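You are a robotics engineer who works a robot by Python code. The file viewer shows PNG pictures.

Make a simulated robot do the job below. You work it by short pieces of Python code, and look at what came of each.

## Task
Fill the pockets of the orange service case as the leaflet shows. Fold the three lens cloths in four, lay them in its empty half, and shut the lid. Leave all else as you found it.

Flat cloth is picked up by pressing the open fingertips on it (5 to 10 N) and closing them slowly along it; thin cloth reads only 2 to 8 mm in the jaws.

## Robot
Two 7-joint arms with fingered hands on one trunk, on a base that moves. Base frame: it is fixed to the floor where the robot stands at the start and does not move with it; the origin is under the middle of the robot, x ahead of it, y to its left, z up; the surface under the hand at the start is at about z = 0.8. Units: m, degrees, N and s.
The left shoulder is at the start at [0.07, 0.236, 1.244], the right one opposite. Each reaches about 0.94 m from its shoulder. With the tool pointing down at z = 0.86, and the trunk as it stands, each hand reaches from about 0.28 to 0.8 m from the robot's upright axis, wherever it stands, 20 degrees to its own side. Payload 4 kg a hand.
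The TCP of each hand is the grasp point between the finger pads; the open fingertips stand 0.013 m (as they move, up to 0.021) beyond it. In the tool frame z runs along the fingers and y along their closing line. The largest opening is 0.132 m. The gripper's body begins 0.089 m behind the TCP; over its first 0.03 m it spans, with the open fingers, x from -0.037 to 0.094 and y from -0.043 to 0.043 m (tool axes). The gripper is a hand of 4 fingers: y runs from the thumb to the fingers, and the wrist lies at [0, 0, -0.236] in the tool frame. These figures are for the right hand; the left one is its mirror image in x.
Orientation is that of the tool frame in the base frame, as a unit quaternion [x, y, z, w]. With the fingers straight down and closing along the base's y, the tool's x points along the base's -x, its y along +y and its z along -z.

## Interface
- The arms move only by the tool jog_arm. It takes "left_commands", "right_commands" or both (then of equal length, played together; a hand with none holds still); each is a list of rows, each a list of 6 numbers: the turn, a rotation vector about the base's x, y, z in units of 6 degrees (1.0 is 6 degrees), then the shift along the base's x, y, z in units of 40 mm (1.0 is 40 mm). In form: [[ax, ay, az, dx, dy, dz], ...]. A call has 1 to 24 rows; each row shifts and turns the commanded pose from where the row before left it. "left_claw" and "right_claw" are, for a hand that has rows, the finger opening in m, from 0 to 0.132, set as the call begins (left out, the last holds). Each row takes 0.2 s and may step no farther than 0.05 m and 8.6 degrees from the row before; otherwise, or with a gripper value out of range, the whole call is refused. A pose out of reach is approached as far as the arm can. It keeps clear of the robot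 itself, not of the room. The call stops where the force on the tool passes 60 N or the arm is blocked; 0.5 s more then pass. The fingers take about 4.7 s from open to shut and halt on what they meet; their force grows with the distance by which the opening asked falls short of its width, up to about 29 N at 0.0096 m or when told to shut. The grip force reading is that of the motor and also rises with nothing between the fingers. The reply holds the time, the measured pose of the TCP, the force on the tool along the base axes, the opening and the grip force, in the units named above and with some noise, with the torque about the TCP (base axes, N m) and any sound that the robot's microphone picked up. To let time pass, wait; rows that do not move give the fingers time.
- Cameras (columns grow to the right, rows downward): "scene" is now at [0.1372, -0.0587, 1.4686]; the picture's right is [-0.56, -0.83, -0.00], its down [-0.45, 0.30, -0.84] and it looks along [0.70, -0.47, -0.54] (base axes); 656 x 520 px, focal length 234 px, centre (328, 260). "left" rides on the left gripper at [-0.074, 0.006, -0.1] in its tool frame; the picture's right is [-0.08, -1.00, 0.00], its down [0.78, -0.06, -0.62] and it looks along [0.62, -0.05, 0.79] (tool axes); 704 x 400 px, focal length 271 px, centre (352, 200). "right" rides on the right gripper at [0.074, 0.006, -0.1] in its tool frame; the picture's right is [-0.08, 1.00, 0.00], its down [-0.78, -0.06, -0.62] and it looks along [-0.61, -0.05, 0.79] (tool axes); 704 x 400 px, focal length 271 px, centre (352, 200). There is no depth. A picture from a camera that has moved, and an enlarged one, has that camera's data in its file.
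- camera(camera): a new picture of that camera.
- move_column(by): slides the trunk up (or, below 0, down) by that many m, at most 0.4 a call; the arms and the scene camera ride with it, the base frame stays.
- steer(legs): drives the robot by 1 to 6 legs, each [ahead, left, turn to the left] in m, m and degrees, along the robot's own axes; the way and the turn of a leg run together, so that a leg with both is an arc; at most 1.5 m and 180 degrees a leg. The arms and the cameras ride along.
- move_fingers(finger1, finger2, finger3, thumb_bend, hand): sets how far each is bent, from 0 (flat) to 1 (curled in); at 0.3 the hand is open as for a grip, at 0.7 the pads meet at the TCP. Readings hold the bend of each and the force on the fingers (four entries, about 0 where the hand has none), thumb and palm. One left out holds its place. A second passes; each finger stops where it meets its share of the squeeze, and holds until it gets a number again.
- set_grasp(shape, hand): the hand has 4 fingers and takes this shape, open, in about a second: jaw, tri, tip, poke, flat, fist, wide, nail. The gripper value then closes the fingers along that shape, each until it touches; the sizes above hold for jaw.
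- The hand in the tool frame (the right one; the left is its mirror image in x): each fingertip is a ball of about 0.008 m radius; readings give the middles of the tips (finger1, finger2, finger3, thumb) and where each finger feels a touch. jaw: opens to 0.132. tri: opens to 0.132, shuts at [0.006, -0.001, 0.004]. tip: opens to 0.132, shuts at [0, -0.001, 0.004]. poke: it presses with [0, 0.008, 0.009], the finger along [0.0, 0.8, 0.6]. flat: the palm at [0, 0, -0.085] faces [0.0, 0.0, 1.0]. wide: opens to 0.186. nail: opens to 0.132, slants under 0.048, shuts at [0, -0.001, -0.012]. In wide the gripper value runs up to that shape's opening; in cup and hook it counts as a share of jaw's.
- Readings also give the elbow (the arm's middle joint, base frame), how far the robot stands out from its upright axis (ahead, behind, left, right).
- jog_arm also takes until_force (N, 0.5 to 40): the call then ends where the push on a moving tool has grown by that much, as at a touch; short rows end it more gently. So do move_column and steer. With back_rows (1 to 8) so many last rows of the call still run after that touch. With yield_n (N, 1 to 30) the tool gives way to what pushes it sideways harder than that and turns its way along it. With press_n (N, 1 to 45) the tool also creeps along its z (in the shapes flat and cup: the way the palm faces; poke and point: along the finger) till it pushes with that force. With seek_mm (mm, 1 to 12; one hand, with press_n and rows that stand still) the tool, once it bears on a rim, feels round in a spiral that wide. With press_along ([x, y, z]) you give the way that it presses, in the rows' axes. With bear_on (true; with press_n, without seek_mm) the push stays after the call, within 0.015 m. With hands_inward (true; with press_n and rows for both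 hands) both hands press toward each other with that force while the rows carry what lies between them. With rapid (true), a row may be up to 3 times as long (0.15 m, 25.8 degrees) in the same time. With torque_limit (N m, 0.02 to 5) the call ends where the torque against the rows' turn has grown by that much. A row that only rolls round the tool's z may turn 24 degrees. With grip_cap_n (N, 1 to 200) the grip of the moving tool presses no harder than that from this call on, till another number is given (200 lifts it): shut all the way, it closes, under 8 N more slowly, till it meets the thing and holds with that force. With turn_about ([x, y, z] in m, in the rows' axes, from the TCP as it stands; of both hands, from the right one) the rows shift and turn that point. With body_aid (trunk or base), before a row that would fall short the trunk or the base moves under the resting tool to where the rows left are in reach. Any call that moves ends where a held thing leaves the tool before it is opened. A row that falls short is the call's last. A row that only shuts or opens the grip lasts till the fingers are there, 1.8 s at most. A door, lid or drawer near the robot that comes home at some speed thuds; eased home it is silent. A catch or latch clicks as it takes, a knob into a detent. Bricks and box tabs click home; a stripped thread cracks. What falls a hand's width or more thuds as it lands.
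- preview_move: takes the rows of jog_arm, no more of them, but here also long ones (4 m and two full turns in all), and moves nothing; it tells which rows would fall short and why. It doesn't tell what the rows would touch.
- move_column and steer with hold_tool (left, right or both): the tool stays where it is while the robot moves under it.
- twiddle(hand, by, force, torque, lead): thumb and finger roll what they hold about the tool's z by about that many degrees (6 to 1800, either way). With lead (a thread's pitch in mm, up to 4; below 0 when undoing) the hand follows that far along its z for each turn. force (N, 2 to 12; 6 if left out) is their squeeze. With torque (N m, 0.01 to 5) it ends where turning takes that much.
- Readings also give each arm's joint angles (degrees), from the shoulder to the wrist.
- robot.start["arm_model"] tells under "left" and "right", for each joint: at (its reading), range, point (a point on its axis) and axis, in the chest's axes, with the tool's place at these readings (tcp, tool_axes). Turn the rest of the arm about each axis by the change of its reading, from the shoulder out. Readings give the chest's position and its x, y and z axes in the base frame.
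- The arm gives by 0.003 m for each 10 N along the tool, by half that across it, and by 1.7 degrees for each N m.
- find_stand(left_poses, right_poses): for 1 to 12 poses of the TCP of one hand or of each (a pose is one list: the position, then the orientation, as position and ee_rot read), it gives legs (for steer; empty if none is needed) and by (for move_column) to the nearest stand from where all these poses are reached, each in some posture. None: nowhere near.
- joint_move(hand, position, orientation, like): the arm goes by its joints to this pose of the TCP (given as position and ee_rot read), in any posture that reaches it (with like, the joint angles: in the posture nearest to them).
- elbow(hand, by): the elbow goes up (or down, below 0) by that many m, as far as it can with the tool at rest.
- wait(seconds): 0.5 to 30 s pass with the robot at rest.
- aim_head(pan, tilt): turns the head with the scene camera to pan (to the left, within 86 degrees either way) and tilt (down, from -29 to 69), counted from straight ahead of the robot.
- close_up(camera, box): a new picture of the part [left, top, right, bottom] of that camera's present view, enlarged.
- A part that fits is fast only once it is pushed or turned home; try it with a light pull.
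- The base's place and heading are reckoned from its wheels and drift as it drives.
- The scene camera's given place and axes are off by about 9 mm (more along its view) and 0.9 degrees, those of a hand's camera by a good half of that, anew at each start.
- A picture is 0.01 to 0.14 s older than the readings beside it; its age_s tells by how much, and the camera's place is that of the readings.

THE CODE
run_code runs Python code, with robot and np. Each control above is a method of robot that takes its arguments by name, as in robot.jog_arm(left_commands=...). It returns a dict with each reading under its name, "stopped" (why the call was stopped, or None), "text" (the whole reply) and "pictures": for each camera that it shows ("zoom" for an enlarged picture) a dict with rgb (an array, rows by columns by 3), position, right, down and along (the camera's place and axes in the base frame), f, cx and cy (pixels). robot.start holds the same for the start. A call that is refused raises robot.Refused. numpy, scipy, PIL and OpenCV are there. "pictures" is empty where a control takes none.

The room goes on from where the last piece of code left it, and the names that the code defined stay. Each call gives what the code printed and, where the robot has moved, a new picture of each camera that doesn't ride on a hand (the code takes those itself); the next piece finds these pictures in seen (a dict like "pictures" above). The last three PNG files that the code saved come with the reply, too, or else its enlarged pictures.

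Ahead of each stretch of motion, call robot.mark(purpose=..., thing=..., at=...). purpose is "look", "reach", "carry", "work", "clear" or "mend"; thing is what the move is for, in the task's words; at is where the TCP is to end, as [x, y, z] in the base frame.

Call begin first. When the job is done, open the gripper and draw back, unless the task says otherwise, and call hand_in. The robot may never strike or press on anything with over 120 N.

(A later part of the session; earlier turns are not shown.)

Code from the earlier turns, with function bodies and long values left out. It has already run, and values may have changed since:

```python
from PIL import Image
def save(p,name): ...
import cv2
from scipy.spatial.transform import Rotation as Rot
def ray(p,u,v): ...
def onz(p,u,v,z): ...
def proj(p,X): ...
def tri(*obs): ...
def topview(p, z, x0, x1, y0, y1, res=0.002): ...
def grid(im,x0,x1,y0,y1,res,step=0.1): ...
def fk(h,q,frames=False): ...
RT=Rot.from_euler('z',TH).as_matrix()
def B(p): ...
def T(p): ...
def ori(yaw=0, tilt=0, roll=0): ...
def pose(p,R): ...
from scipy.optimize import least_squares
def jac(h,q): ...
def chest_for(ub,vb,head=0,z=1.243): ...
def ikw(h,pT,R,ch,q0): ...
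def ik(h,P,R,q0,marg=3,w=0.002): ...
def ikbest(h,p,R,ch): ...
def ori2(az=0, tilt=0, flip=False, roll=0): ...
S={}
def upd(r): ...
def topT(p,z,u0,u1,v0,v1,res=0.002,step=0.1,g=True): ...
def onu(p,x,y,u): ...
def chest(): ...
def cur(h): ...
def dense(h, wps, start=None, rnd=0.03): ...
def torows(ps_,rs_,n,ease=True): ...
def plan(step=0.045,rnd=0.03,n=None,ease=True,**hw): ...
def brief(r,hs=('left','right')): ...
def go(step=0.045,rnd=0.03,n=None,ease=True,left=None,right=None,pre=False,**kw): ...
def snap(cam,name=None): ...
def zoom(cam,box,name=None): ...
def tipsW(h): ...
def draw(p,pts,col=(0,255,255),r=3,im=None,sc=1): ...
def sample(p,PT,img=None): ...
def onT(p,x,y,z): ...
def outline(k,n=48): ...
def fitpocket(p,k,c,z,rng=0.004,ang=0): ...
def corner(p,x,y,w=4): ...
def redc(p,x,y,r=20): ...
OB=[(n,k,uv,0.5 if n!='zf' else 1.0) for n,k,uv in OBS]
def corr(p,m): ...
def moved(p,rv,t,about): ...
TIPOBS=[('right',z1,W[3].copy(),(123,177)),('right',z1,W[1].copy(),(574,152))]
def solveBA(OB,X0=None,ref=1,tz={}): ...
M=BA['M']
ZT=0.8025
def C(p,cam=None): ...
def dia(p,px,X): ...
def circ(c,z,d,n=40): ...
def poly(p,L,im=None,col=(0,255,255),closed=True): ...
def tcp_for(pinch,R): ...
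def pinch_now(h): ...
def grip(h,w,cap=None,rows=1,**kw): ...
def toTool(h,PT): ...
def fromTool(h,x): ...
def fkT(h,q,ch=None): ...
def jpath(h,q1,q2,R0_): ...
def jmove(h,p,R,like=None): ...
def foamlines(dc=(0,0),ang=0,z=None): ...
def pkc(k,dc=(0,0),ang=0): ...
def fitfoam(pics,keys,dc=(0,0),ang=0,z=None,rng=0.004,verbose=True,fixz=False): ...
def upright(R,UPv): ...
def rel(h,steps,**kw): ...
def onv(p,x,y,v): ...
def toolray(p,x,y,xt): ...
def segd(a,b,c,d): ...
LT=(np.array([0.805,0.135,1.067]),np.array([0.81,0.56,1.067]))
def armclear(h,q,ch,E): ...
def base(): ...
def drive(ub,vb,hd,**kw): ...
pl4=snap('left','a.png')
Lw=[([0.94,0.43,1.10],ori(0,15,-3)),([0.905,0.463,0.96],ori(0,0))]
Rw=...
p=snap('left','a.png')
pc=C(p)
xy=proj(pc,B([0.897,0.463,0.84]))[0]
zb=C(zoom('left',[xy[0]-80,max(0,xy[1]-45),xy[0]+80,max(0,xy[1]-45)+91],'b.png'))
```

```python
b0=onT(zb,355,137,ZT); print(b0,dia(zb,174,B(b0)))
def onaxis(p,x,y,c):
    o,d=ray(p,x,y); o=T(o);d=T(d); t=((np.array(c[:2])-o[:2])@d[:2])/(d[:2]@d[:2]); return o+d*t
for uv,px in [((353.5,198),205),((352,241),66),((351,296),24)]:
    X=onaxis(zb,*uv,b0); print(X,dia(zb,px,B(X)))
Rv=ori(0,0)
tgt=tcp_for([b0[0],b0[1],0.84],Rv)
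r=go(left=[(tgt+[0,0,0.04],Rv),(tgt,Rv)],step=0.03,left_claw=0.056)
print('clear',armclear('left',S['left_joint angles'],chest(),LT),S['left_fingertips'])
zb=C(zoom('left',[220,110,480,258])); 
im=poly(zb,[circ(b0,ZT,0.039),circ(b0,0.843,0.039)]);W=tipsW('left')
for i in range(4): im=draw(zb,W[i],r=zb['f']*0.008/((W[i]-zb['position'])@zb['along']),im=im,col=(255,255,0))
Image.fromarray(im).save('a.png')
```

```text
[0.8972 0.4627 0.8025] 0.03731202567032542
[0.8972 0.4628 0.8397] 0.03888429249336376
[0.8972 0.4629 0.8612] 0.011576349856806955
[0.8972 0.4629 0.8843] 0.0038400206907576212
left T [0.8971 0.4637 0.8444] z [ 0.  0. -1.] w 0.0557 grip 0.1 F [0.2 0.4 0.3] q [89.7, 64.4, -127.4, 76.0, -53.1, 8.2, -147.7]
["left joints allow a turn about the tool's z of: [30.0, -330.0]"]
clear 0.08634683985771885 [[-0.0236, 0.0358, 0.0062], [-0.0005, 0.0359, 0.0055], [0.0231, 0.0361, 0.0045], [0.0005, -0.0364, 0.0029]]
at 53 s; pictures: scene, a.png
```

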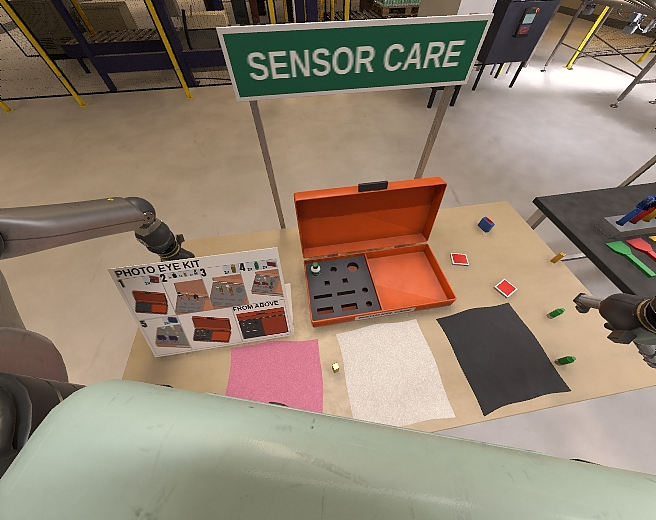

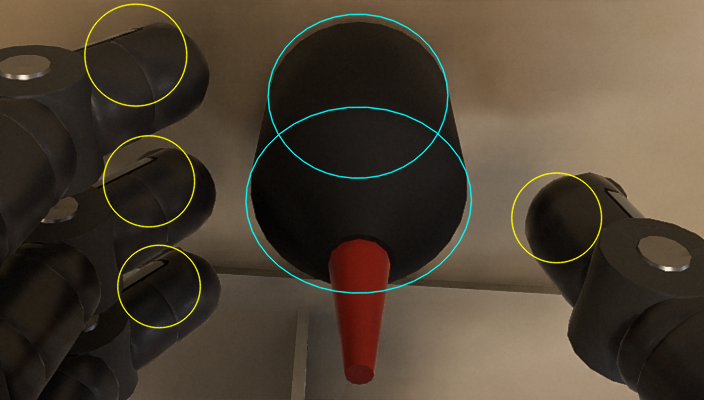

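```python
zraw=zoom('left',[220,110,480,258])
Ws=[tipsW('left')]
for i in range(5): upd(robot.camera(camera='left')); Ws.append(tipsW('left'))
W=np.mean(Ws,0)
for i,uv in enumerate([(158,73),(170,193),(180,294),(570,226)]): TIPOBS.append(('left',zraw,W[i].copy(),uv))
BA=solveBA(OB); print(BA['cost'])
for c,m in BA['M'].items(): print(c,np.degrees(m[:3]),m[3:]*1000)
for c,m in BA['post'].items(): print(c,np.degrees(m[:3]),m[3:]*1000)
print([ (k,T(BA['X'][k]).round(4)) for k in ('bot','reR','wFL')])
M=dict(M); M['left']=BA['M']['left']
zb=C(zraw)
# base rim (top of silhouette), cylinder top rim, cone top, tip
def fitblow(p,x0):
    def res(x):
        c=x[:2]; r=[]
        a=proj(p,circ(c,x[2],x[3],90)); b=proj(p,circ(c,x[2]+x[4],x[3],90)); t=proj(p,B([c[0],c[1],x[2]+0.0818]))[0]
        return np.r_[a[:,1].min()-22,b[:,0].min()-251,b[:,0].max()-467,t-(359,375),(x[3]-0.0389)*3000,(x[4]-0.0372)*2000,(x[2]-ZT)*100]
    return least_squares(res,x0,x_scale=0.001)
s=fitblow(zb,[0.897,0.463,ZT,0.0389,0.0372]); print(s.x,s.fun.round(1)); bb=s.x
im=poly(zb,[circ(bb,bb[2],bb[3]),circ(bb,bb[2]+bb[4],bb[3])])
for i in range(4): im=draw(zb,W[i],r=zb['f']*0.008/((W[i]-zb['position'])@zb['along']),im=im,col=(255,255,0))
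Image.fromarray(im).save('a.png'); print(T((W[1]+W[3])/2))
```

```text
43.52174104976614
scene [ 0.622  -0.8033 -0.2337] [ -5.9381  -9.6697 -12.166 ]
left [0.401  0.0008 0.4813] [-3.2537  0.852  -5.1076]
right [ 0.0646 -0.1475 -0.2551] [ 1.1324 -1.5061 -2.5774]
l0 [-0.0913 -0.0166 -0.1236] [-0.5374  0.7176  0.9307]
l2 [-0.0369 -0.072   0.3287] [ 0.289  -0.4996  0.444 ]
r0 [-0.0735  0.0545 -0.0432] [ 0.9196  0.4373 -1.3163]
r2 [-0.0584  0.0303  0.0412] [-1.1136 -1.2089 -0.5402]
s0 [ 0.0318 -0.0208 -0.0051] [-0.2533 -0.0518  0.0444]
s1 [-0.0306 -0.0008  0.0333] [0.3593 0.1578 0.0417]
[('bot', array([0.8573, 0.0367, 0.8325])), ('reR', array([ 0.7047, -0.0521,  0.8325])), ('wFL', array([0.6341, 0.0044, 0.8037]))]
[0.8958 0.4656 0.797  0.0396 0.0377] [-1.2  1.2 -2.3  0.8  0.8  2.2  1.1 -0.5]
[0.8971 0.4635 0.8402]
at 53 s; pictures: a.png
```

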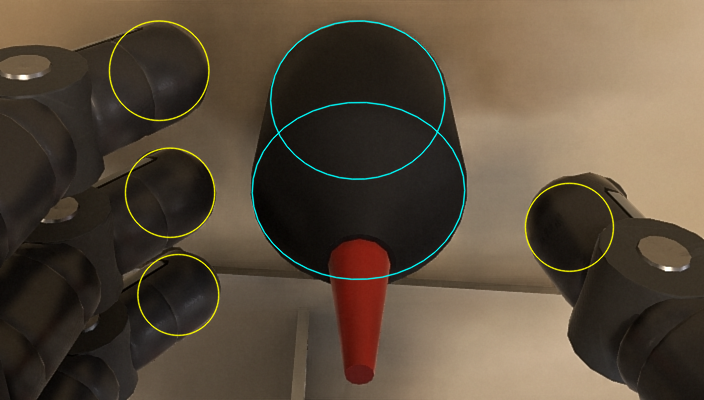

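```python
tgt=tcp_for([0.8962,0.4655,0.8290],Rv)
r=go(left=[(tgt,Rv)],n=3,left_claw=0.047)
r=grip('left',0.0,cap=8)
zg=C(zoom('left',[200,110,500,330],'a.png'))
```

```text
left T [0.8966 0.4662 0.8336] z [-0.  0. -1.] w 0.0458 grip 0.2 F [0.1 0.7 0.2] q [88.0, 63.8, -127.4, 74.7, -51.6, 8.5, -147.4]
["left joints allow a turn about the tool's z of: [30.0, -330.0]"]
left T [0.8965 0.466  0.8336] z [-0.  0. -1.] w 0.0267 grip 5.0 F [-0.   0.1  0.4] q [88.0, 63.8, -127.4, 74.8, -51.6, 8.5, -147.4]
["left joints allow a turn about the tool's z of: [30.0, -330.0]"]
[2.1, 0.8, 1.6, 0.0, 4.3, 0.0] [[-0.0231, 0.0114, 0.0053], [-0.0003, 0.0254, 0.0049], [0.0227, 0.0077, 0.0046], [0.0004, -0.0287, 0.003]]
at 56 s; pictures: scene, a.png
```

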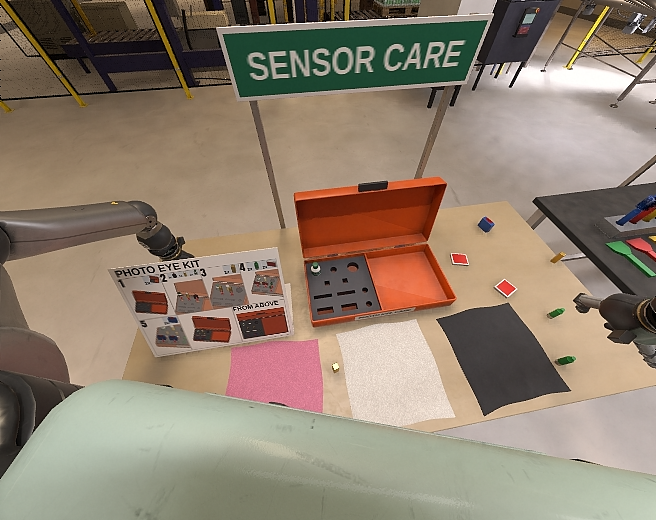

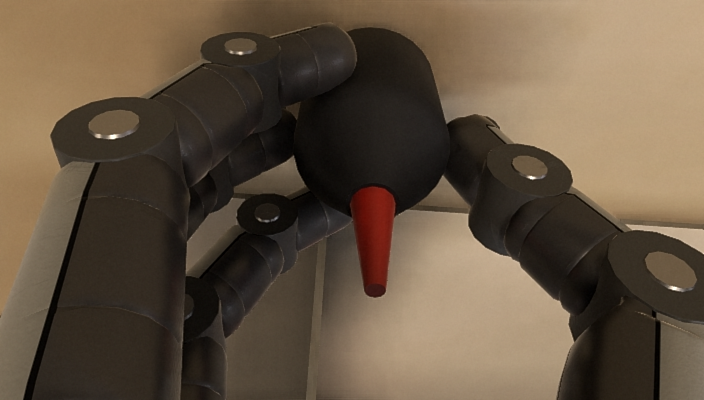

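```python
p0,R_=cur('left')
Lw=[(p0+[0.005,0,0.12],Rv),([0.93,0.43,1.09],ori(0,16)),([0.88,0.26,1.15],ori(-5,22)),([0.82,0.07,1.14],ori(-5,18)),([0.80,-0.05,1.03],ori(0,5)),([0.825,-0.088,0.90],Rv)]
go(left=Lw,pre=True)
```

```text
23 rows; every row is in reach
left fingertips at the last pose, as now bent (base frame): [[0.771, -0.362, 0.895], [0.754, -0.342, 0.895], [0.727, -0.35, 0.895], [0.736, -0.391, 0.897]]
at 56 s; pictures: scene
```

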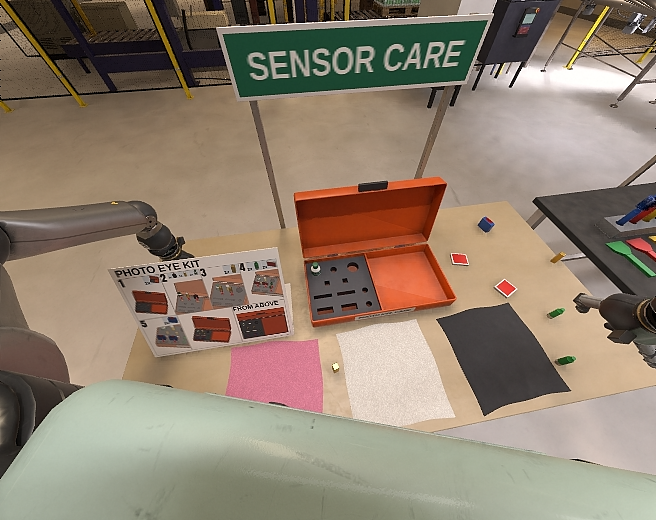

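```python
robot.mark(purpose='carry',thing='blower',at=list(B([0.856,-0.09,0.84])))
r=go(left=Lw)
p=snap('left','a.png'); zh=C(p)
zg2=C(zoom('left',[200,110,500,330],'b.png'))
ps3=snap('scene'); cxy=proj(C(ps3),B([0.84,-0.09,0.86]))[0]
zs=C(zoom('scene',[cxy[0]-55,cxy[1]-43,cxy[0]+55,cxy[1]+44],'c.png'))
```

```text
left T [ 0.8254 -0.0889  0.9001] z [ 0.   -0.01 -1.  ] w 0.0252 grip 6.0 F [0.2 0.3 0. ] q [93.1, -1.0, -124.4, 67.3, -58.3, 15.4, -90.0]
["left joints allow a turn about the tool's z of: [100.0, -280.0]"]
at 62 s; pictures: scene, a.png, b.png, c.png
```

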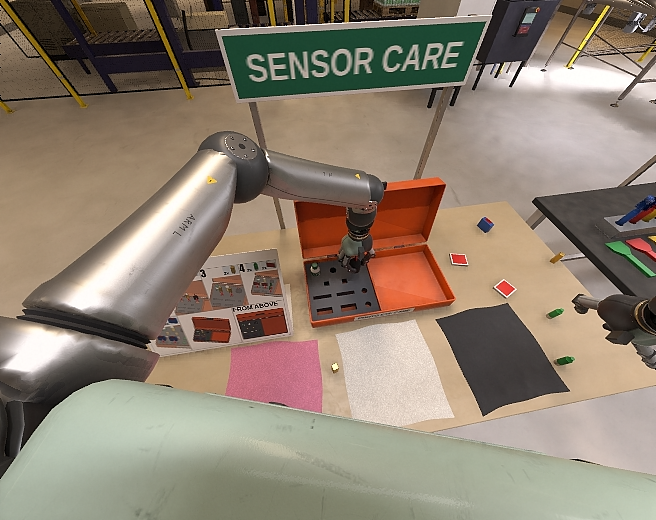

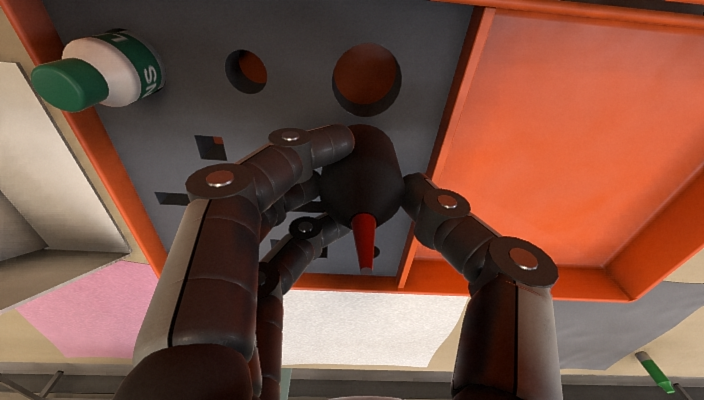

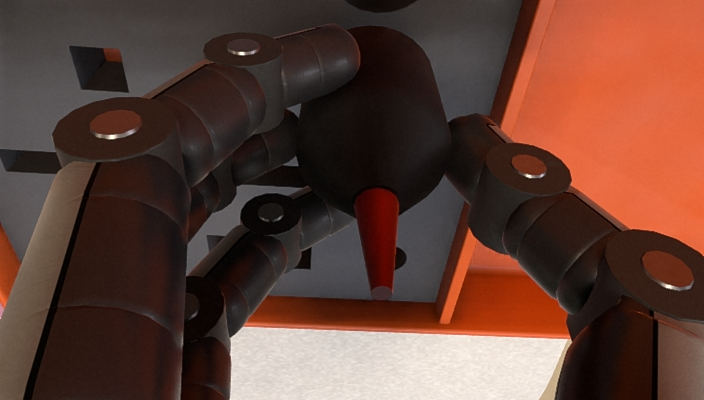

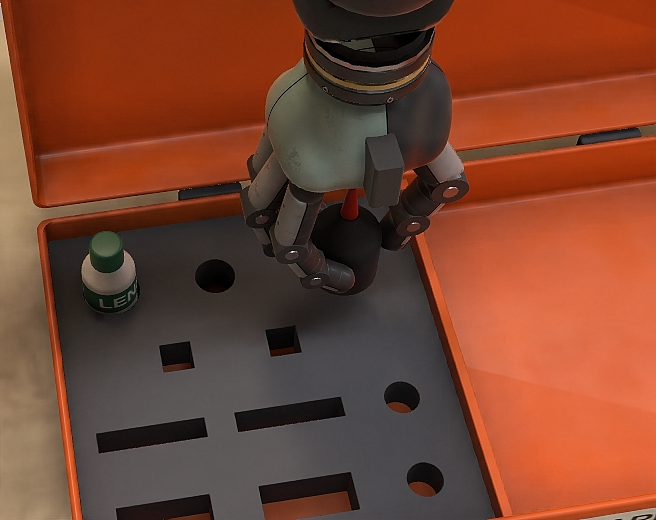

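```python
zh2=C(zoom('left',[170,20,450,179]))
FOl=fitfoam(zh2,['tube','blow','sqL'],(0.001,0.010),rng=0.006)
def gam(im,g=0.55): return np.clip(255*(im/255.)**g,0,255).astype(np.uint8)
zk=C(zoom('left',[280,110,450,280]))
Image.fromarray(gam(poly(zh2,foamlines(*FOl)))).save('a.png')
big=cv2.resize(gam(zk['rgb']),None,fx=2,fy=2,interpolation=cv2.INTER_CUBIC); Image.fromarray(big).save('b.png'); print(zk['f'],zk['rgb'].shape)
```

```text
foam dc [0.0033 0.0077] ang -0.27 z 0.8308 [('tube', [-0.0, 0.0], [0.0]), ('blow', [0.0, -0.0], [0.0]), ('sqL', [0.0, -0.0], [0.2, -0.2])]
638.2 (400, 704, 3)
at 62 s; pictures: a.png, b.png
```

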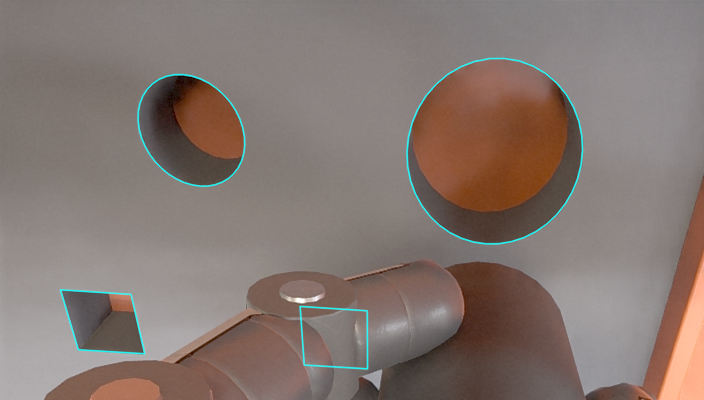

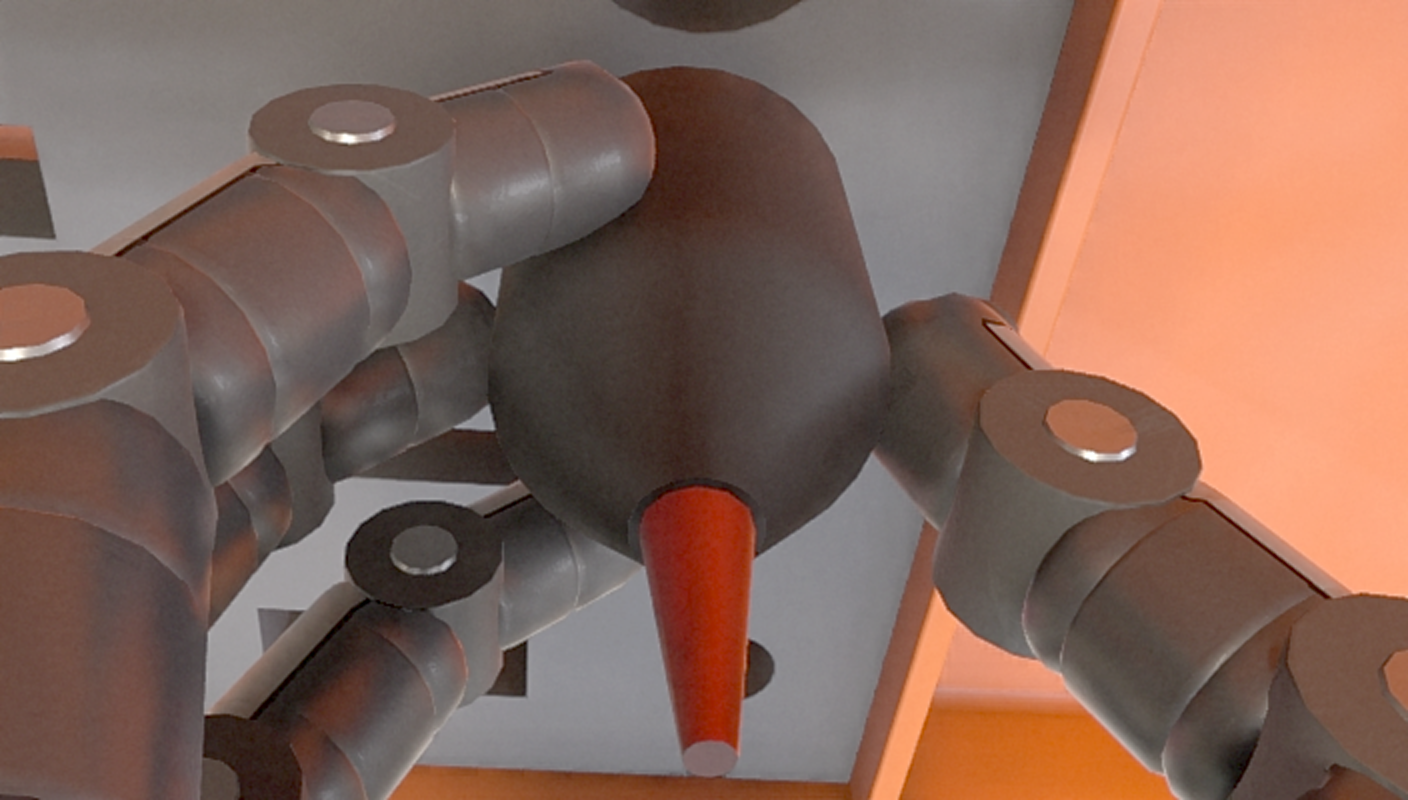

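```python
def ring(b,up,h,d,n=60):
    up=up/np.linalg.norm(up); e1=np.cross([0,1,0],up);e1/=np.linalg.norm(e1);e2=np.cross(up,e1); t=np.arange(n)*2*np.pi/n
    return (b+up*h+d/2*(np.outer(np.cos(t),e1)+np.outer(np.sin(t),e2)))@RT.T
def hulld(uv,pts):
    H=cv2.convexHull(uv.astype(np.float32)*16,returnPoints=False).ravel(); A=uv[H];Bq=np.roll(A,-1,0); e=Bq-A; n=np.c_[e[:,1],-e[:,0]]; n/=np.linalg.norm(n,axis=1)[:,None]+1e-12
    if ((uv.mean(0)-A)*n).sum(1).mean()>0: n=-n
    return np.array([((q-A)*n).sum(1).max() for q in pts])
sil=np.array([(622,77),(680,66),(750,78),(805,115),(834,155),(860,245),(880,315),(889,370),(878,440),(490,380),(497,440),(520,482),(500,285)])/2
cen=fromTool('left',np.array([0.0005,-0.002,0.004]))
def res(x):
    b=x[:3];up=np.r_[x[3:5],1];s=x[5]
    uv=proj(zk,np.vstack([ring(b,up,0,.039),ring(b,up,.0372*s,.039)]))
    ax=b+up*(cen[2]-b[2])
    return np.r_[hulld(uv,sil),proj(zk,B(b+up*.0587*s))[0]-(348.5,266.5),proj(zk,B(b+up*.0818*s))[0]-(355,379),(s-1.01)/0.02,(ax-cen)[:2]/0.0007]
s=least_squares(res,np.r_[cen[:2],cen[2]-0.03,0,0,1],x_scale=[.001]*3+[.01]*3,diff_step=1e-4); print(s.x,s.fun.round(1),cen)
b=s.x[:3];up=np.r_[s.x[3:5],1];up/=np.linalg.norm(up)
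Image.fromarray(gam(poly(zk,[ring(b,up,0,.039),ring(b,up,.0372*s.x[5],.039)]))).save('a.png')
AX=toTool('left',b);UP=cur('left')[1].T@B(up); print(AX,UP,pkc('blow',*FOl[:2]))
```

```text
[ 0.8264 -0.0913  0.8674  0.0504  0.0142  1.0011] [-0.4 -0.2  0.4  0.8  1.9  0.6 -0.  -1.4  0.6 -1.5  1.1  2.4  1.4 -0.1  2.3 -0.6 -0.5 -0.4  4.2  0. ] [ 0.8249 -0.0909  0.8961]
[-0.001  -0.0022  0.0327] [-0.0514  0.0083 -0.9986] [ 0.8575 -0.0939]
at 62 s; pictures: a.png
```

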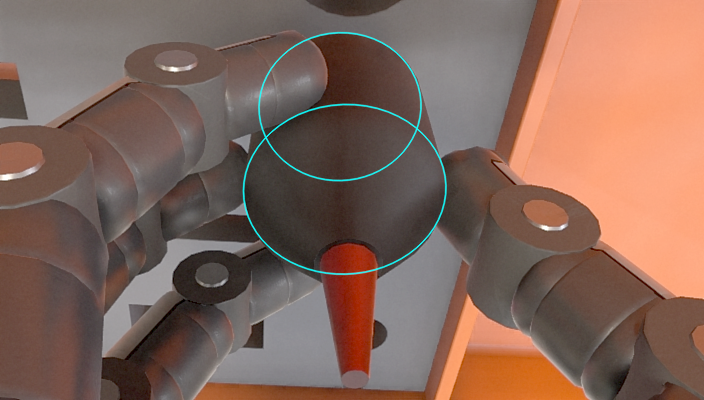

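```python
AX=np.array([0.0006,-0.0022,0.0362]);UP=np.array([-0.005,0.008,-1.0]);UP/=np.linalg.norm(UP)
Rq=upright(cur('left')[1],UP)
tg=np.r_[pkc('blow',*FOl[:2]),FOl[2]+0.006]-T(Rq@AX)
r=go(left=[(tg+[0,0,0.014],Rq),(tg,Rq)],step=0.02,rnd=0.01)
zh2=C(zoom('left',[100,60,480,276]))
bx=fromTool('left',AX); print(bx)
Image.fromarray(gam(poly(zh2,foamlines(*FOl)+[circ(bx,bx[2],.039)]))).save('a.png')
zs=C(zoom('scene',[cxy[0]-55,cxy[1]-43,cxy[0]+55,cxy[1]+44])); Image.fromarray(gam(zs['rgb'])).save('c.png')
zk=C(zoom('left',[305,105,423,172])); Image.fromarray(gam(zk['rgb'])).save('b.png')
```

```text
left T [ 0.8581 -0.0912  0.8726] z [ 0.01  0.   -1.  ] w 0.0252 grip 5.8 F [ 0.3  0.5 -0.4] q [87.8, -5.1, -125.9, 52.9, -59.0, 18.3, -98.1]
["left joints allow a turn about the tool's z of: [90.0, -300.0]"]
[ 0.8577 -0.0932  0.8364]
at 63 s; pictures: scene, a.png, c.png, b.png
```

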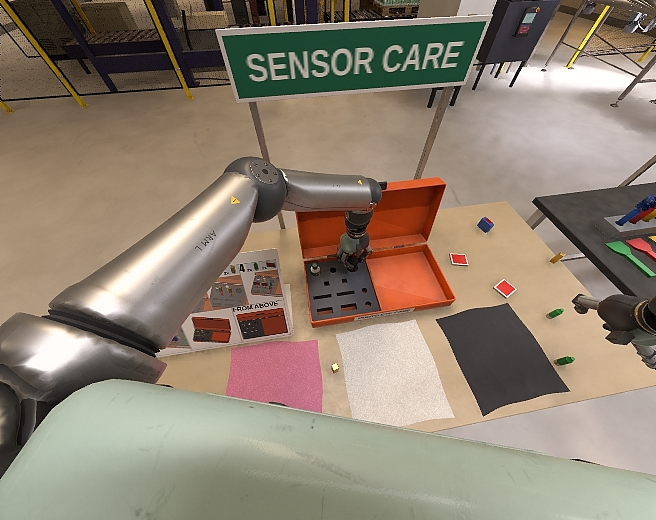

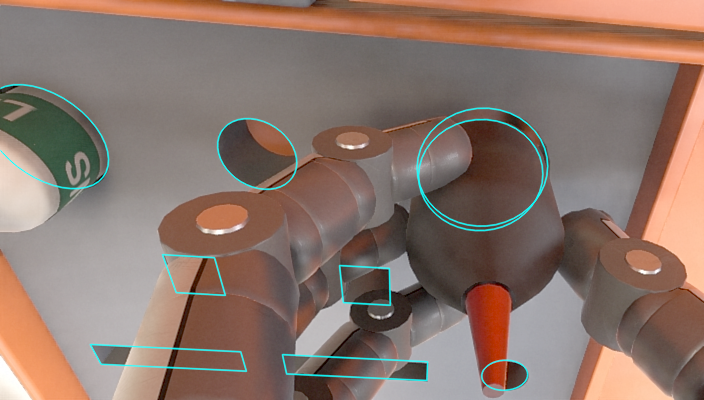

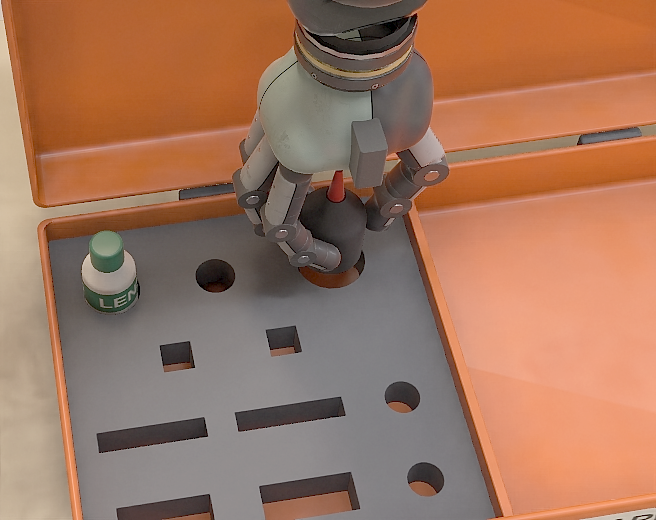

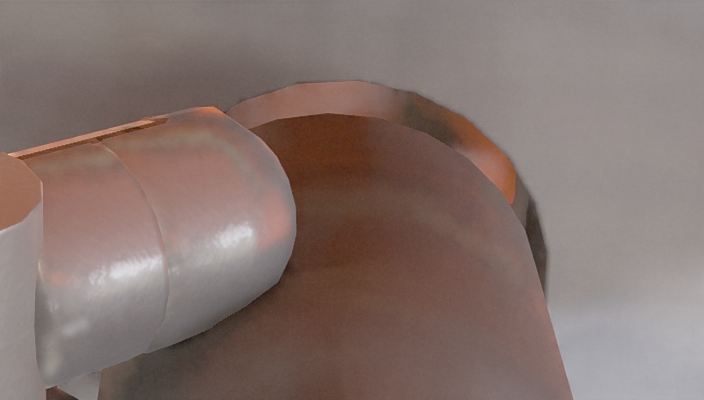

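```python
r=rel('left',[[-0.001,-0.0006,-0.003]]+[[0,0,-0.004]]*7,until_force=3)
print(fromTool('left',AX))
zs=C(zoom('scene',[cxy[0]-55,cxy[1]-43,cxy[0]+55,cxy[1]+44])); Image.fromarray(gam(zs['rgb'])).save('c.png')
```

```text
left T [ 0.8571 -0.0925  0.8624] z [ 0.01  0.   -1.  ] w 0.0249 grip 5.4 F [-0.2  0.6  0.1] q [86.5, -5.8, -126.6, 51.3, -58.2, 18.3, -98.3]
STOPPED stopped in row 5 (left hand): the force on the tool changed by as much as was asked; the commanded pose now lies on the row's line, as far along as the tool got
["left joints allow a turn about the tool's z of: [90.0, -310.0]", "stopped in row 5 (left hand): the force on the tool changed by as much as was asked; the commanded pose now lies on the row's line, as far along as the tool got"]
[ 0.8568 -0.0946  0.8262]
at 64 s; pictures: scene, c.png
```

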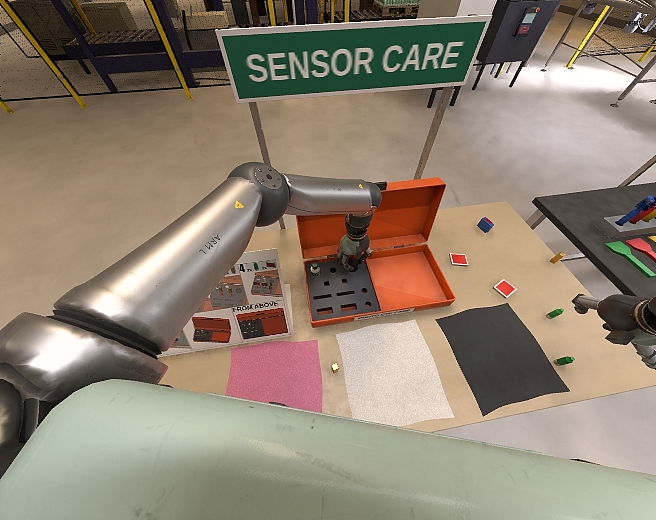

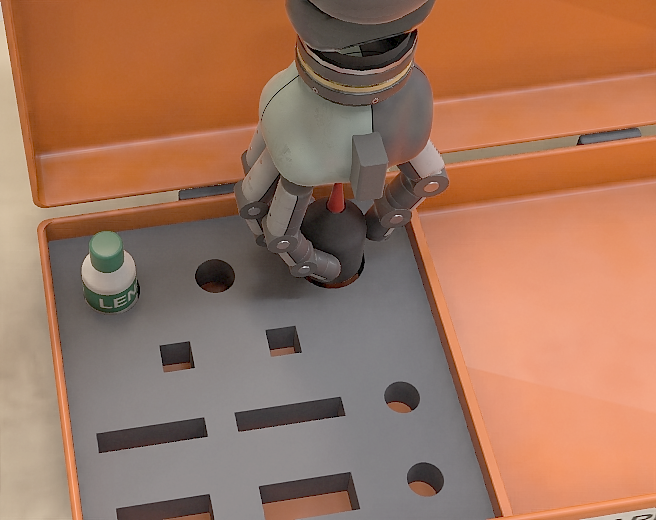

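```python
zk=C(zoom('left',[305,105,423,172])); Image.fromarray(gam(zk['rgb'])).save('b.png')
Image.fromarray(cv2.resize(gam(zs['rgb'],0.45)[180:310,270:400],None,fx=6,fy=6,interpolation=cv2.INTER_CUBIC)).save('a.png')
print(S['left_moment'],S['left_finger forces'],S['left_fingertips'])
```

```text
[-0.08, 0.03, -0.01] [3.0, 1.7, 1.7, 0.1, 4.9, 0.1] [[-0.0223, 0.0117, 0.0045], [0.0001, 0.0243, 0.0045], [0.023, 0.0077, 0.0054], [-0.0001, -0.0283, 0.0039]]
at 64 s; pictures: b.png, a.png
```

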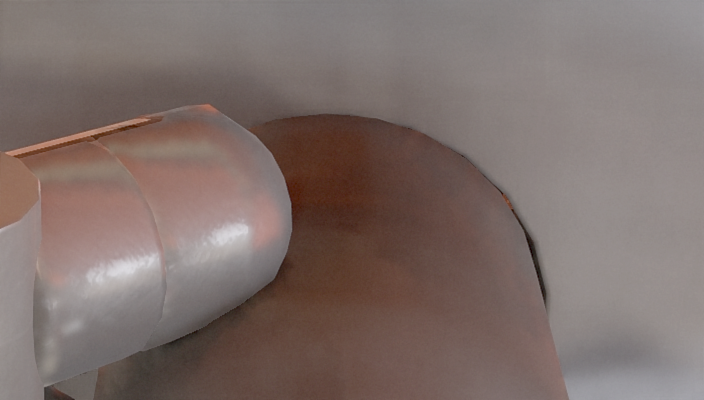

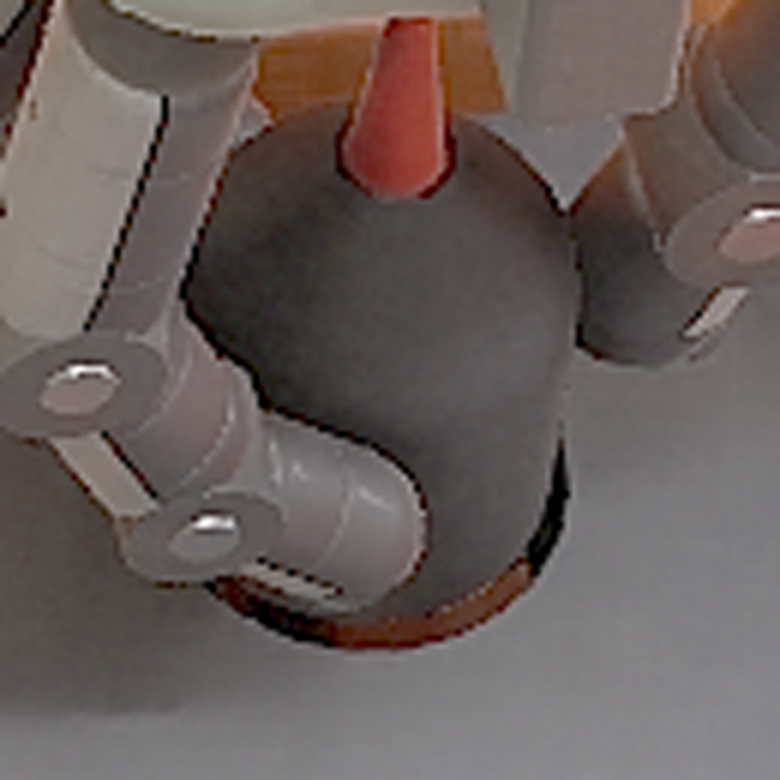

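```python
r=rel('left',[[-0.0018,-0.0005,0.0003],[0,0,-0.002]]+[[0,0,-0.004]]*6,until_force=3)
print(S['left_finger forces'])
zs=C(zoom('scene',[cxy[0]-55,cxy[1]-43,cxy[0]+55,cxy[1]+44])); Image.fromarray(gam(zs['rgb'])).save('c.png')
```

```text
left T [ 0.8558 -0.0933  0.8442] z [ 0.  0. -1.] w 0.0252 grip 6.2 F [-0.1  0.7  0.6] q [84.1, -7.2, -127.8, 47.9, -57.2, 18.7, -99.2]
STOPPED stopped in row 8 (left hand): the force on the tool changed by as much as was asked; the commanded pose now lies on the row's line, as far along as the tool got
["left joints allow a turn about the tool's z of: [90.0, -360.0]", "stopped in row 8 (left hand): the force on the tool changed by as much as was asked; the commanded pose now lies on the row's line, as far along as the tool got"]
[3.5, 1.9, 2.6, 0.0, 6.2, 0.1]
at 66 s; pictures: scene, c.png
```

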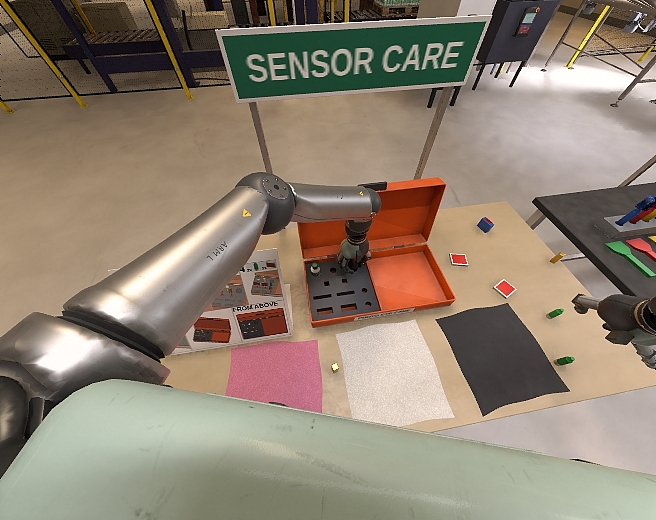

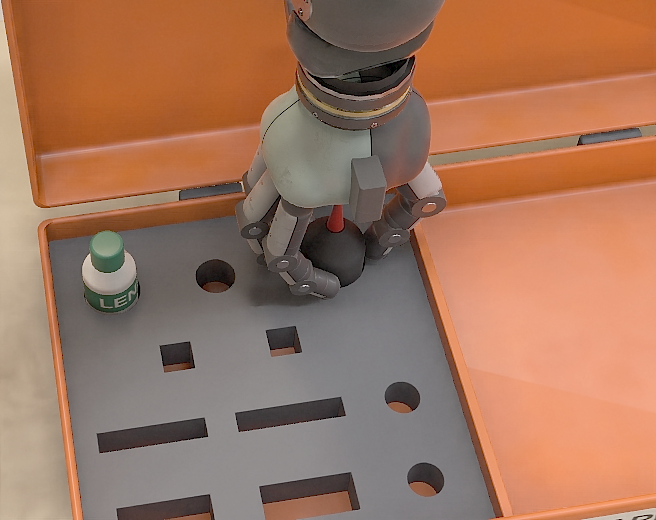

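```python
robot.mark(purpose='clear',thing='blower',at=list(B([0.78,-0.07,0.96])))
r=upd(robot.jog_arm(left_commands=[[0,0,0,0,0,0.04]]+[[0]*6]*5,left_claw=0.052)); brief(r,['left'])
p0,R_=cur('left')
r=go(left=[(p0+[0,0,0.07],R_),([0.76,-0.06,0.98],ori(0,10))])
p=snap('left','a.png'); pc=C(p)
xy=proj(pc,B([0.52,0.04,0.83]))[0]
zk=C(zoom('left',[xy[0]-59,xy[1]-33,xy[0]+59,xy[1]+34],'b.png'))
ps3=snap('scene'); xy=proj(C(ps3),B([0.52,0.04,0.83]))[0]
zs=C(zoom('scene',[xy[0]-55,xy[1]-43,xy[0]+55,xy[1]+44],'c.png'))
```

```text
left T [ 0.8553 -0.0928  0.846 ] z [ 0.    0.01 -1.  ] w 0.0551 grip 0.1 F [-0.1  0.6  0.3] q [84.4, -7.0, -127.6, 48.6, -57.4, 18.4, -99.0]
["left joints allow a turn about the tool's z of: [90.0, -360.0]"]
left T [ 0.7601 -0.0591  0.9801] z [ 0.17 -0.   -0.99] w 0.0528 grip 0.0 F [0.  0.5 0.2] q [101.5, 7.1, -114.3, 98.6, -68.8, -1.6, -71.3]
["left joints allow a turn about the tool's z of: [120.0, -250.0]"]
at 70 s; pictures: scene, a.png, b.png, c.png
```

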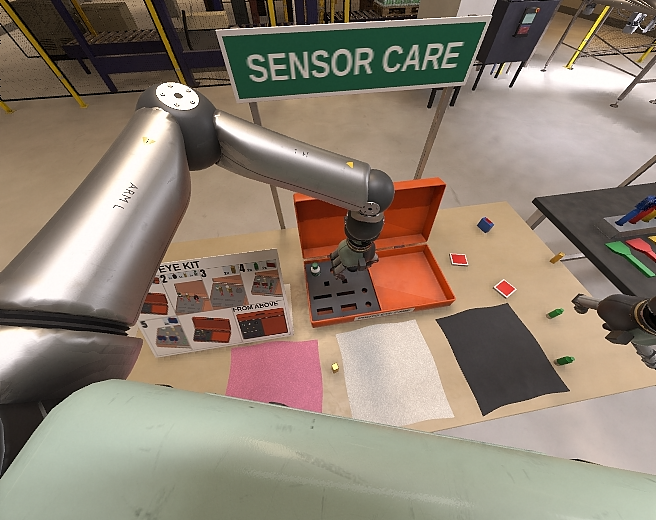

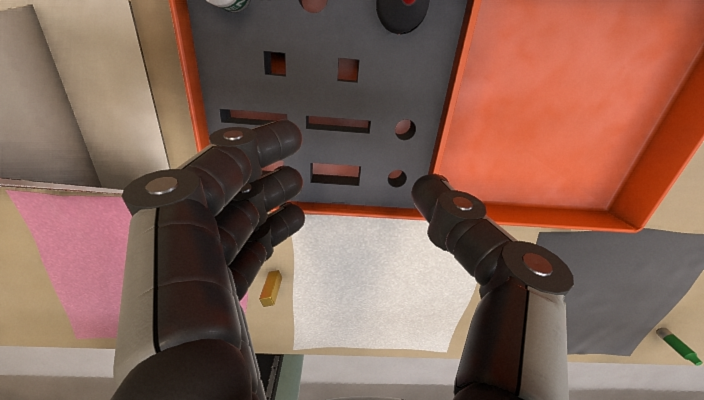

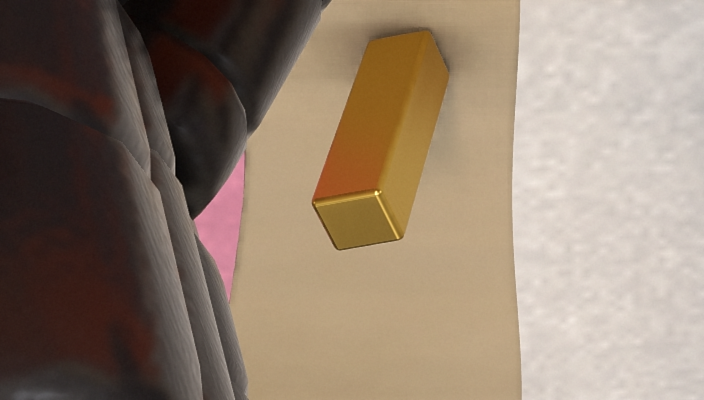

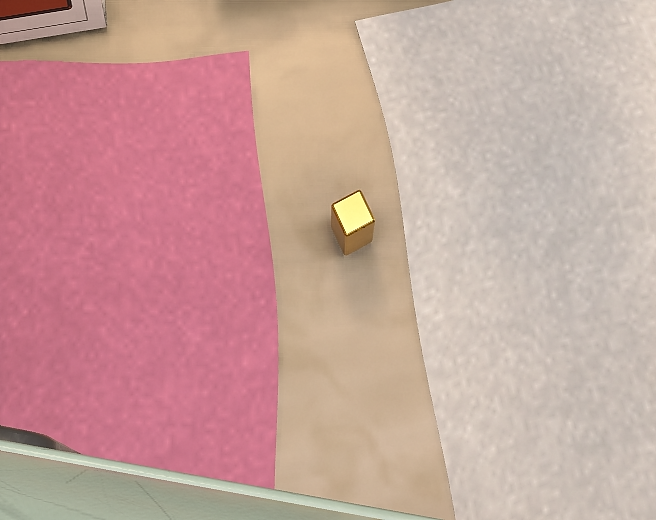

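```python
def boxpts(c,az,a,b,z0,h):
    Rz=Rot.from_euler('z',az,degrees=True).as_matrix()
    return np.array([Rz@[sx*a/2,sy*b/2,0]+[c[0],c[1],z] for z in (z0+h,z0) for sx,sy in ((1,1),(1,-1),(-1,-1),(-1,1))])
def res(x):
    P=proj(zk,boxpts(x[:2],x[2],x[3],x[3],0.7995,x[4])@RT.T)
    return (P[:7]-np.array([(312,201),(381,189),(404,238),(338,251),(367,41),(429,29),(450,70)])).ravel()
s=least_squares(res,[0.53,0.04,20,0.015,0.048],x_scale=[.001,.001,1,.001,.001]); print(s.x,s.fun.round(1)); BR2=s.x
sdL=[[110,10,-120,100,-60,0,-60],[40,30,-40,100,-20,-60,-130],[100,40,-100,120,-60,-30,-100]]
for nm,ch in [('S3',chest()),('S2',chest_for(0.28,-0.1,20,1.243)),('S2b',chest_for(0.29,-0.12,15,1.27))]:
    for az in (BR2[2],BR2[2]-90):
        for t in (0,15,30):
            o=min([ikw('left',[BR2[0],BR2[1],0.845],ori(az,t),ch,sd) for sd in sdL],key=lambda o:round(o[1],3)); print(nm,round(az),t,o[0].round(0),round(o[1],3))
    o=min([ikw('left',[0.803,0.002,0.86],ori(0,30),ch,sd) for sd in sdL],key=lambda o:round(o[1],3)); print(nm,'place',o[0].round(0),round(o[1],3))
    o=ikw('right',[0.994,-0.405,0.868],ori(110,30),ch,[90,50,-120,40,-40,60,-70]); print(nm,'tube',o[0].round(0),round(o[1],3))
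```

```text
[ 0.5343  0.0333 17.2667  0.015   0.049 ] [-0.8  0.7 -2.6 -0.1  0.  -0.5  0.1 -1.2  2.4 -1.4  0.2 -1.2  1.1  3.8]
S3 17 0 [  86.    1. -128.  121.  -58.  -22.  -30.] 0.0
S3 17 15 [  86.  -16. -131.  119.  -72.  -24.   -9.] 0.0
S3 17 30 [  25.   21.  -95.  118.   -0. -112. -143.] 0.012
S3 -73 0 [  94.   -6. -136.  122.  -47.  -19. -116.] 0.0
S3 -73 15 [  92.   -0. -142.  130.  -35.  -41. -123.] 0.0
S3 -73 30 [  79.   21. -144.  133.   -5.  -58. -169.] 0.004
S3 place [  94.    0. -137.   99.  -56.  -29.  -62.] 0.0
S3 tube [  77.   10. -144.   13.  -23.   67.  -71.] 0.113
S2 17 0 [ 104.    5. -121.  132.  -58.   -9.  -62.] 0.0
S2 17 15 [ 104.   -8. -123.  138.  -66.  -25.  -41.] 0.0
S2 17 30 [ -16.    9.  -39.  141.  -71. -112. -169.] 0.001
S2 -73 0 [ 109.    1. -126.  132.  -51.   -8. -151.] 0.0
S2 -73 15 [ 104.   19. -129.  138.  -41.  -18. -168.] 0.0
S2 -73 30 [ 114.   13. -144.  141.  -15.  -23. -169.] 0.025
S2 place [ 108.   -6. -130.  102.  -44.  -21.  -94.] 0.0
S2 tube [  88.   43. -144.   27.  -56.   76.  -90.] 0.001
S2b 17 0 [ 100.   11. -128.  135.  -57.  -16.  -62.] 0.0
S2b 17 15 [  99.   -5. -130.  141.  -67.  -33.  -37.] 0.0
S2b 17 30 [ -20.   12.  -32.  141.  -81. -108. -157.] 0.002
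S2b -73 0 [ 104.    7. -132.  136.  -50.  -16. -151.] 0.0
S2b -73 15 [ 107.   18. -144.  140.  -28.  -25. -169.] 0.003
S2b -73 30 [ 107.   19. -144.  141.  -22.  -28. -169.] 0.034
S2b place [ 105.    1. -134.  107.  -42.  -27.  -94.] 0.0
S2b tube [  89.   38. -144.   34.  -40.   71.  -74.] 0.0
at 70 s; pictures: none, as the robot has not moved
```

```python
r=go(left=[([0.60,0.09,1.06],ori(-18,8))])
robot.mark(purpose='reach',thing='yellow tube',at=list(B([0.994,-0.405,0.868])))
r=drive(0.297,-0.115,17)
r=upd(robot.move_column(by=-0.09)); brief(r)
r=upd(robot.aim_head(pan=-22,tilt=55))
pr5=snap('right','a.png'); print(S['chest position'])
```

```text
left T [0.6137 0.0757 1.0533] z [ 0.14 -0.04 -0.99] w 0.0528 grip 0.1 F [-0.   0.4 -0.1] q [103.2, 23.2, -97.4, 144.3, -83.4, -1.6, -57.7]
['left hand out of reach, approached as far as the arm can: row 6 (row 6: joint 4, 5 at its end (1 is at the shoulder); short by 0.006 m and 1.0 degrees)', "left joints allow a turn about the tool's z of: [110.0, -230.0]"]
leg [ 0.033 -0.209 35.1  ] -> [ 0.302 -0.116 16.7  ]
left T [0.5915 0.0669 1.053 ] z [ 0.13  0.05 -0.99] w 0.0528 grip 0.2 F [-0.2  0.2  0.2] q [103.3, 23.3, -97.5, 144.2, -83.4, -1.5, -58.0]
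right T [ 0.8517 -0.5043  1.0485] z [ 0.46 -0.19 -0.87] w 0.0333 grip 0.0 F [ 0.5 -0.3  0.6] q [110.7, 98.6, -110.9, 129.3, -80.6, -30.8, -111.9]
left T [0.5907 0.0671 0.9638] z [ 0.13  0.05 -0.99] w 0.0528 grip 0.0 F [-0.   0.3 -0.2] q [103.2, 23.3, -97.4, 144.2, -83.4, -1.6, -57.9]
right T [ 0.8513 -0.5036  0.9603] z [ 0.46 -0.19 -0.87] w 0.0333 grip 0.1 F [0.4 0.  0.7] q [111.2, 98.7, -111.3, 129.2, -80.6, -30.8, -112.1]
[0.2462, -0.2138, 1.2554]
at 77 s; pictures: scene, a.png
```

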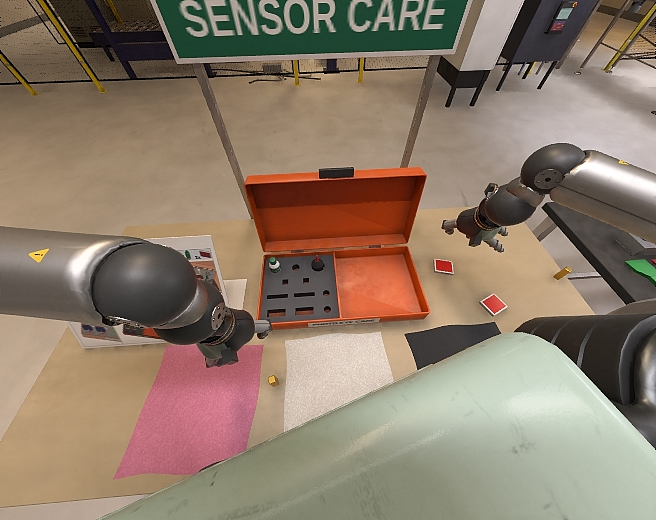

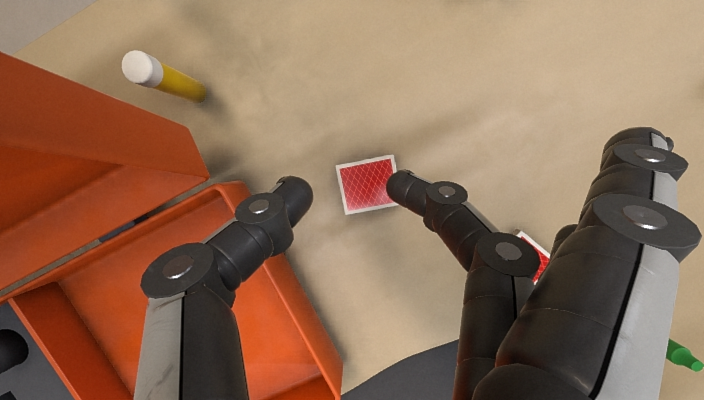

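```python
zt=C(zoom('right',[85,35,265,137],'a.png')); zr2=C(zoom('right',[305,150,423,217],'b.png'))
c5=C(pr5)
print('case FR',onT(c5,243,181,0.846),'lid outer',onT(c5,189,128,0.838),'rim',onT(c5,208,178,0.848))
vv=onT(c5,189,128,0.838)[1]; print(onv(c5,0,52,vv),onv(c5,100,92,vv))
X=onT(c5,138,66,0.8736); print('tube top',X,'base',onT(c5,197,92,ZT))
```

```text
case FR [ 0.8959 -0.4121  0.846 ] lid outer [ 0.9612 -0.3878  0.838 ] rim [ 0.9121 -0.3858  0.848 ]
[ 0.984  -0.3878  0.9574] [ 0.9759 -0.3878  0.9137]
tube top [ 1.0043 -0.3951  0.8736] base [ 1.0022 -0.3955  0.8025]
at 77 s; pictures: a.png, b.png
```

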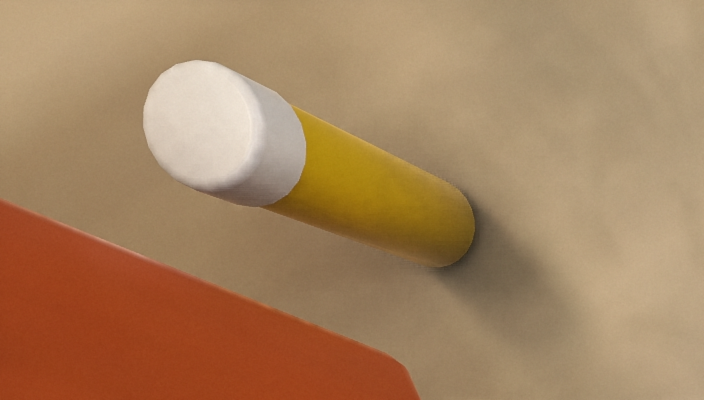

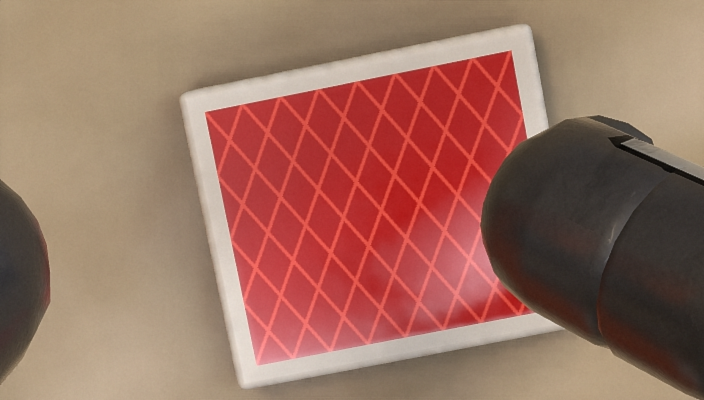

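```python
def fitcyl(p,sil,top,x0,d=None):
    def res(x):
        b=np.r_[x[:2],x[2]];up=np.array([0,0,1.])
        return np.r_[hulld(proj(p,np.vstack([ring(b,up,0,x[4]),ring(b,up,x[3],x[4])])),sil),(x[2]-0.801)/0.002]
    return least_squares(res,x0,x_scale=0.001,diff_step=1e-4)
s=fitcyl(zt,np.array([(143,118),(157,78),(195,60),(165,170),(205,193),(474,228),(466,197),(460,260),(435,267),(380,150),(340,234)]),None,[1.003,-0.395,0.801,0.072,0.021]); print(s.x,s.fun.round(1)); TB=s.x
for uv in [(179,96),(530,23),(243,389)]: print(onT(zr2,*uv,0.811))
Rt_=ori(115,30)
tgt=tcp_for([TB[0],TB[1],0.865],Rt_)
Rw=[([0.96,-0.51,0.95],ori(120,15)),(tgt+[0.010,-0.022,0.036],Rt_)]
go(right=Rw+[(tgt,Rt_)],pre=True)
```

```text
[ 1.0039 -0.3938  0.801   0.0736  0.0228] [-1.1  0.1  2.6 -0.6  2.7 -1.  -0.4  1.3 -0.  -2.3 -2.4 -0. ]
[ 0.8717 -0.4886  0.811 ]
[ 0.8563 -0.5463  0.811 ]
[ 0.8221 -0.4756  0.811 ]
13 rows; right hand would fall short: row 11 (row 11: joint 3 at its end (1 is at the shoulder); short by 0.02 m and 3.0 degrees; another posture of the arm reaches the last pose; with body_aid the robot looks for a place from which the rows are in reach)
right fingertips at the last pose, as now bent (base frame): [[0.707, -0.749, 0.868], [0.782, -0.714, 0.864], [0.704, -0.71, 0.891], [0.833, -0.711, 0.867]]
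at 77 s; pictures: scene
```

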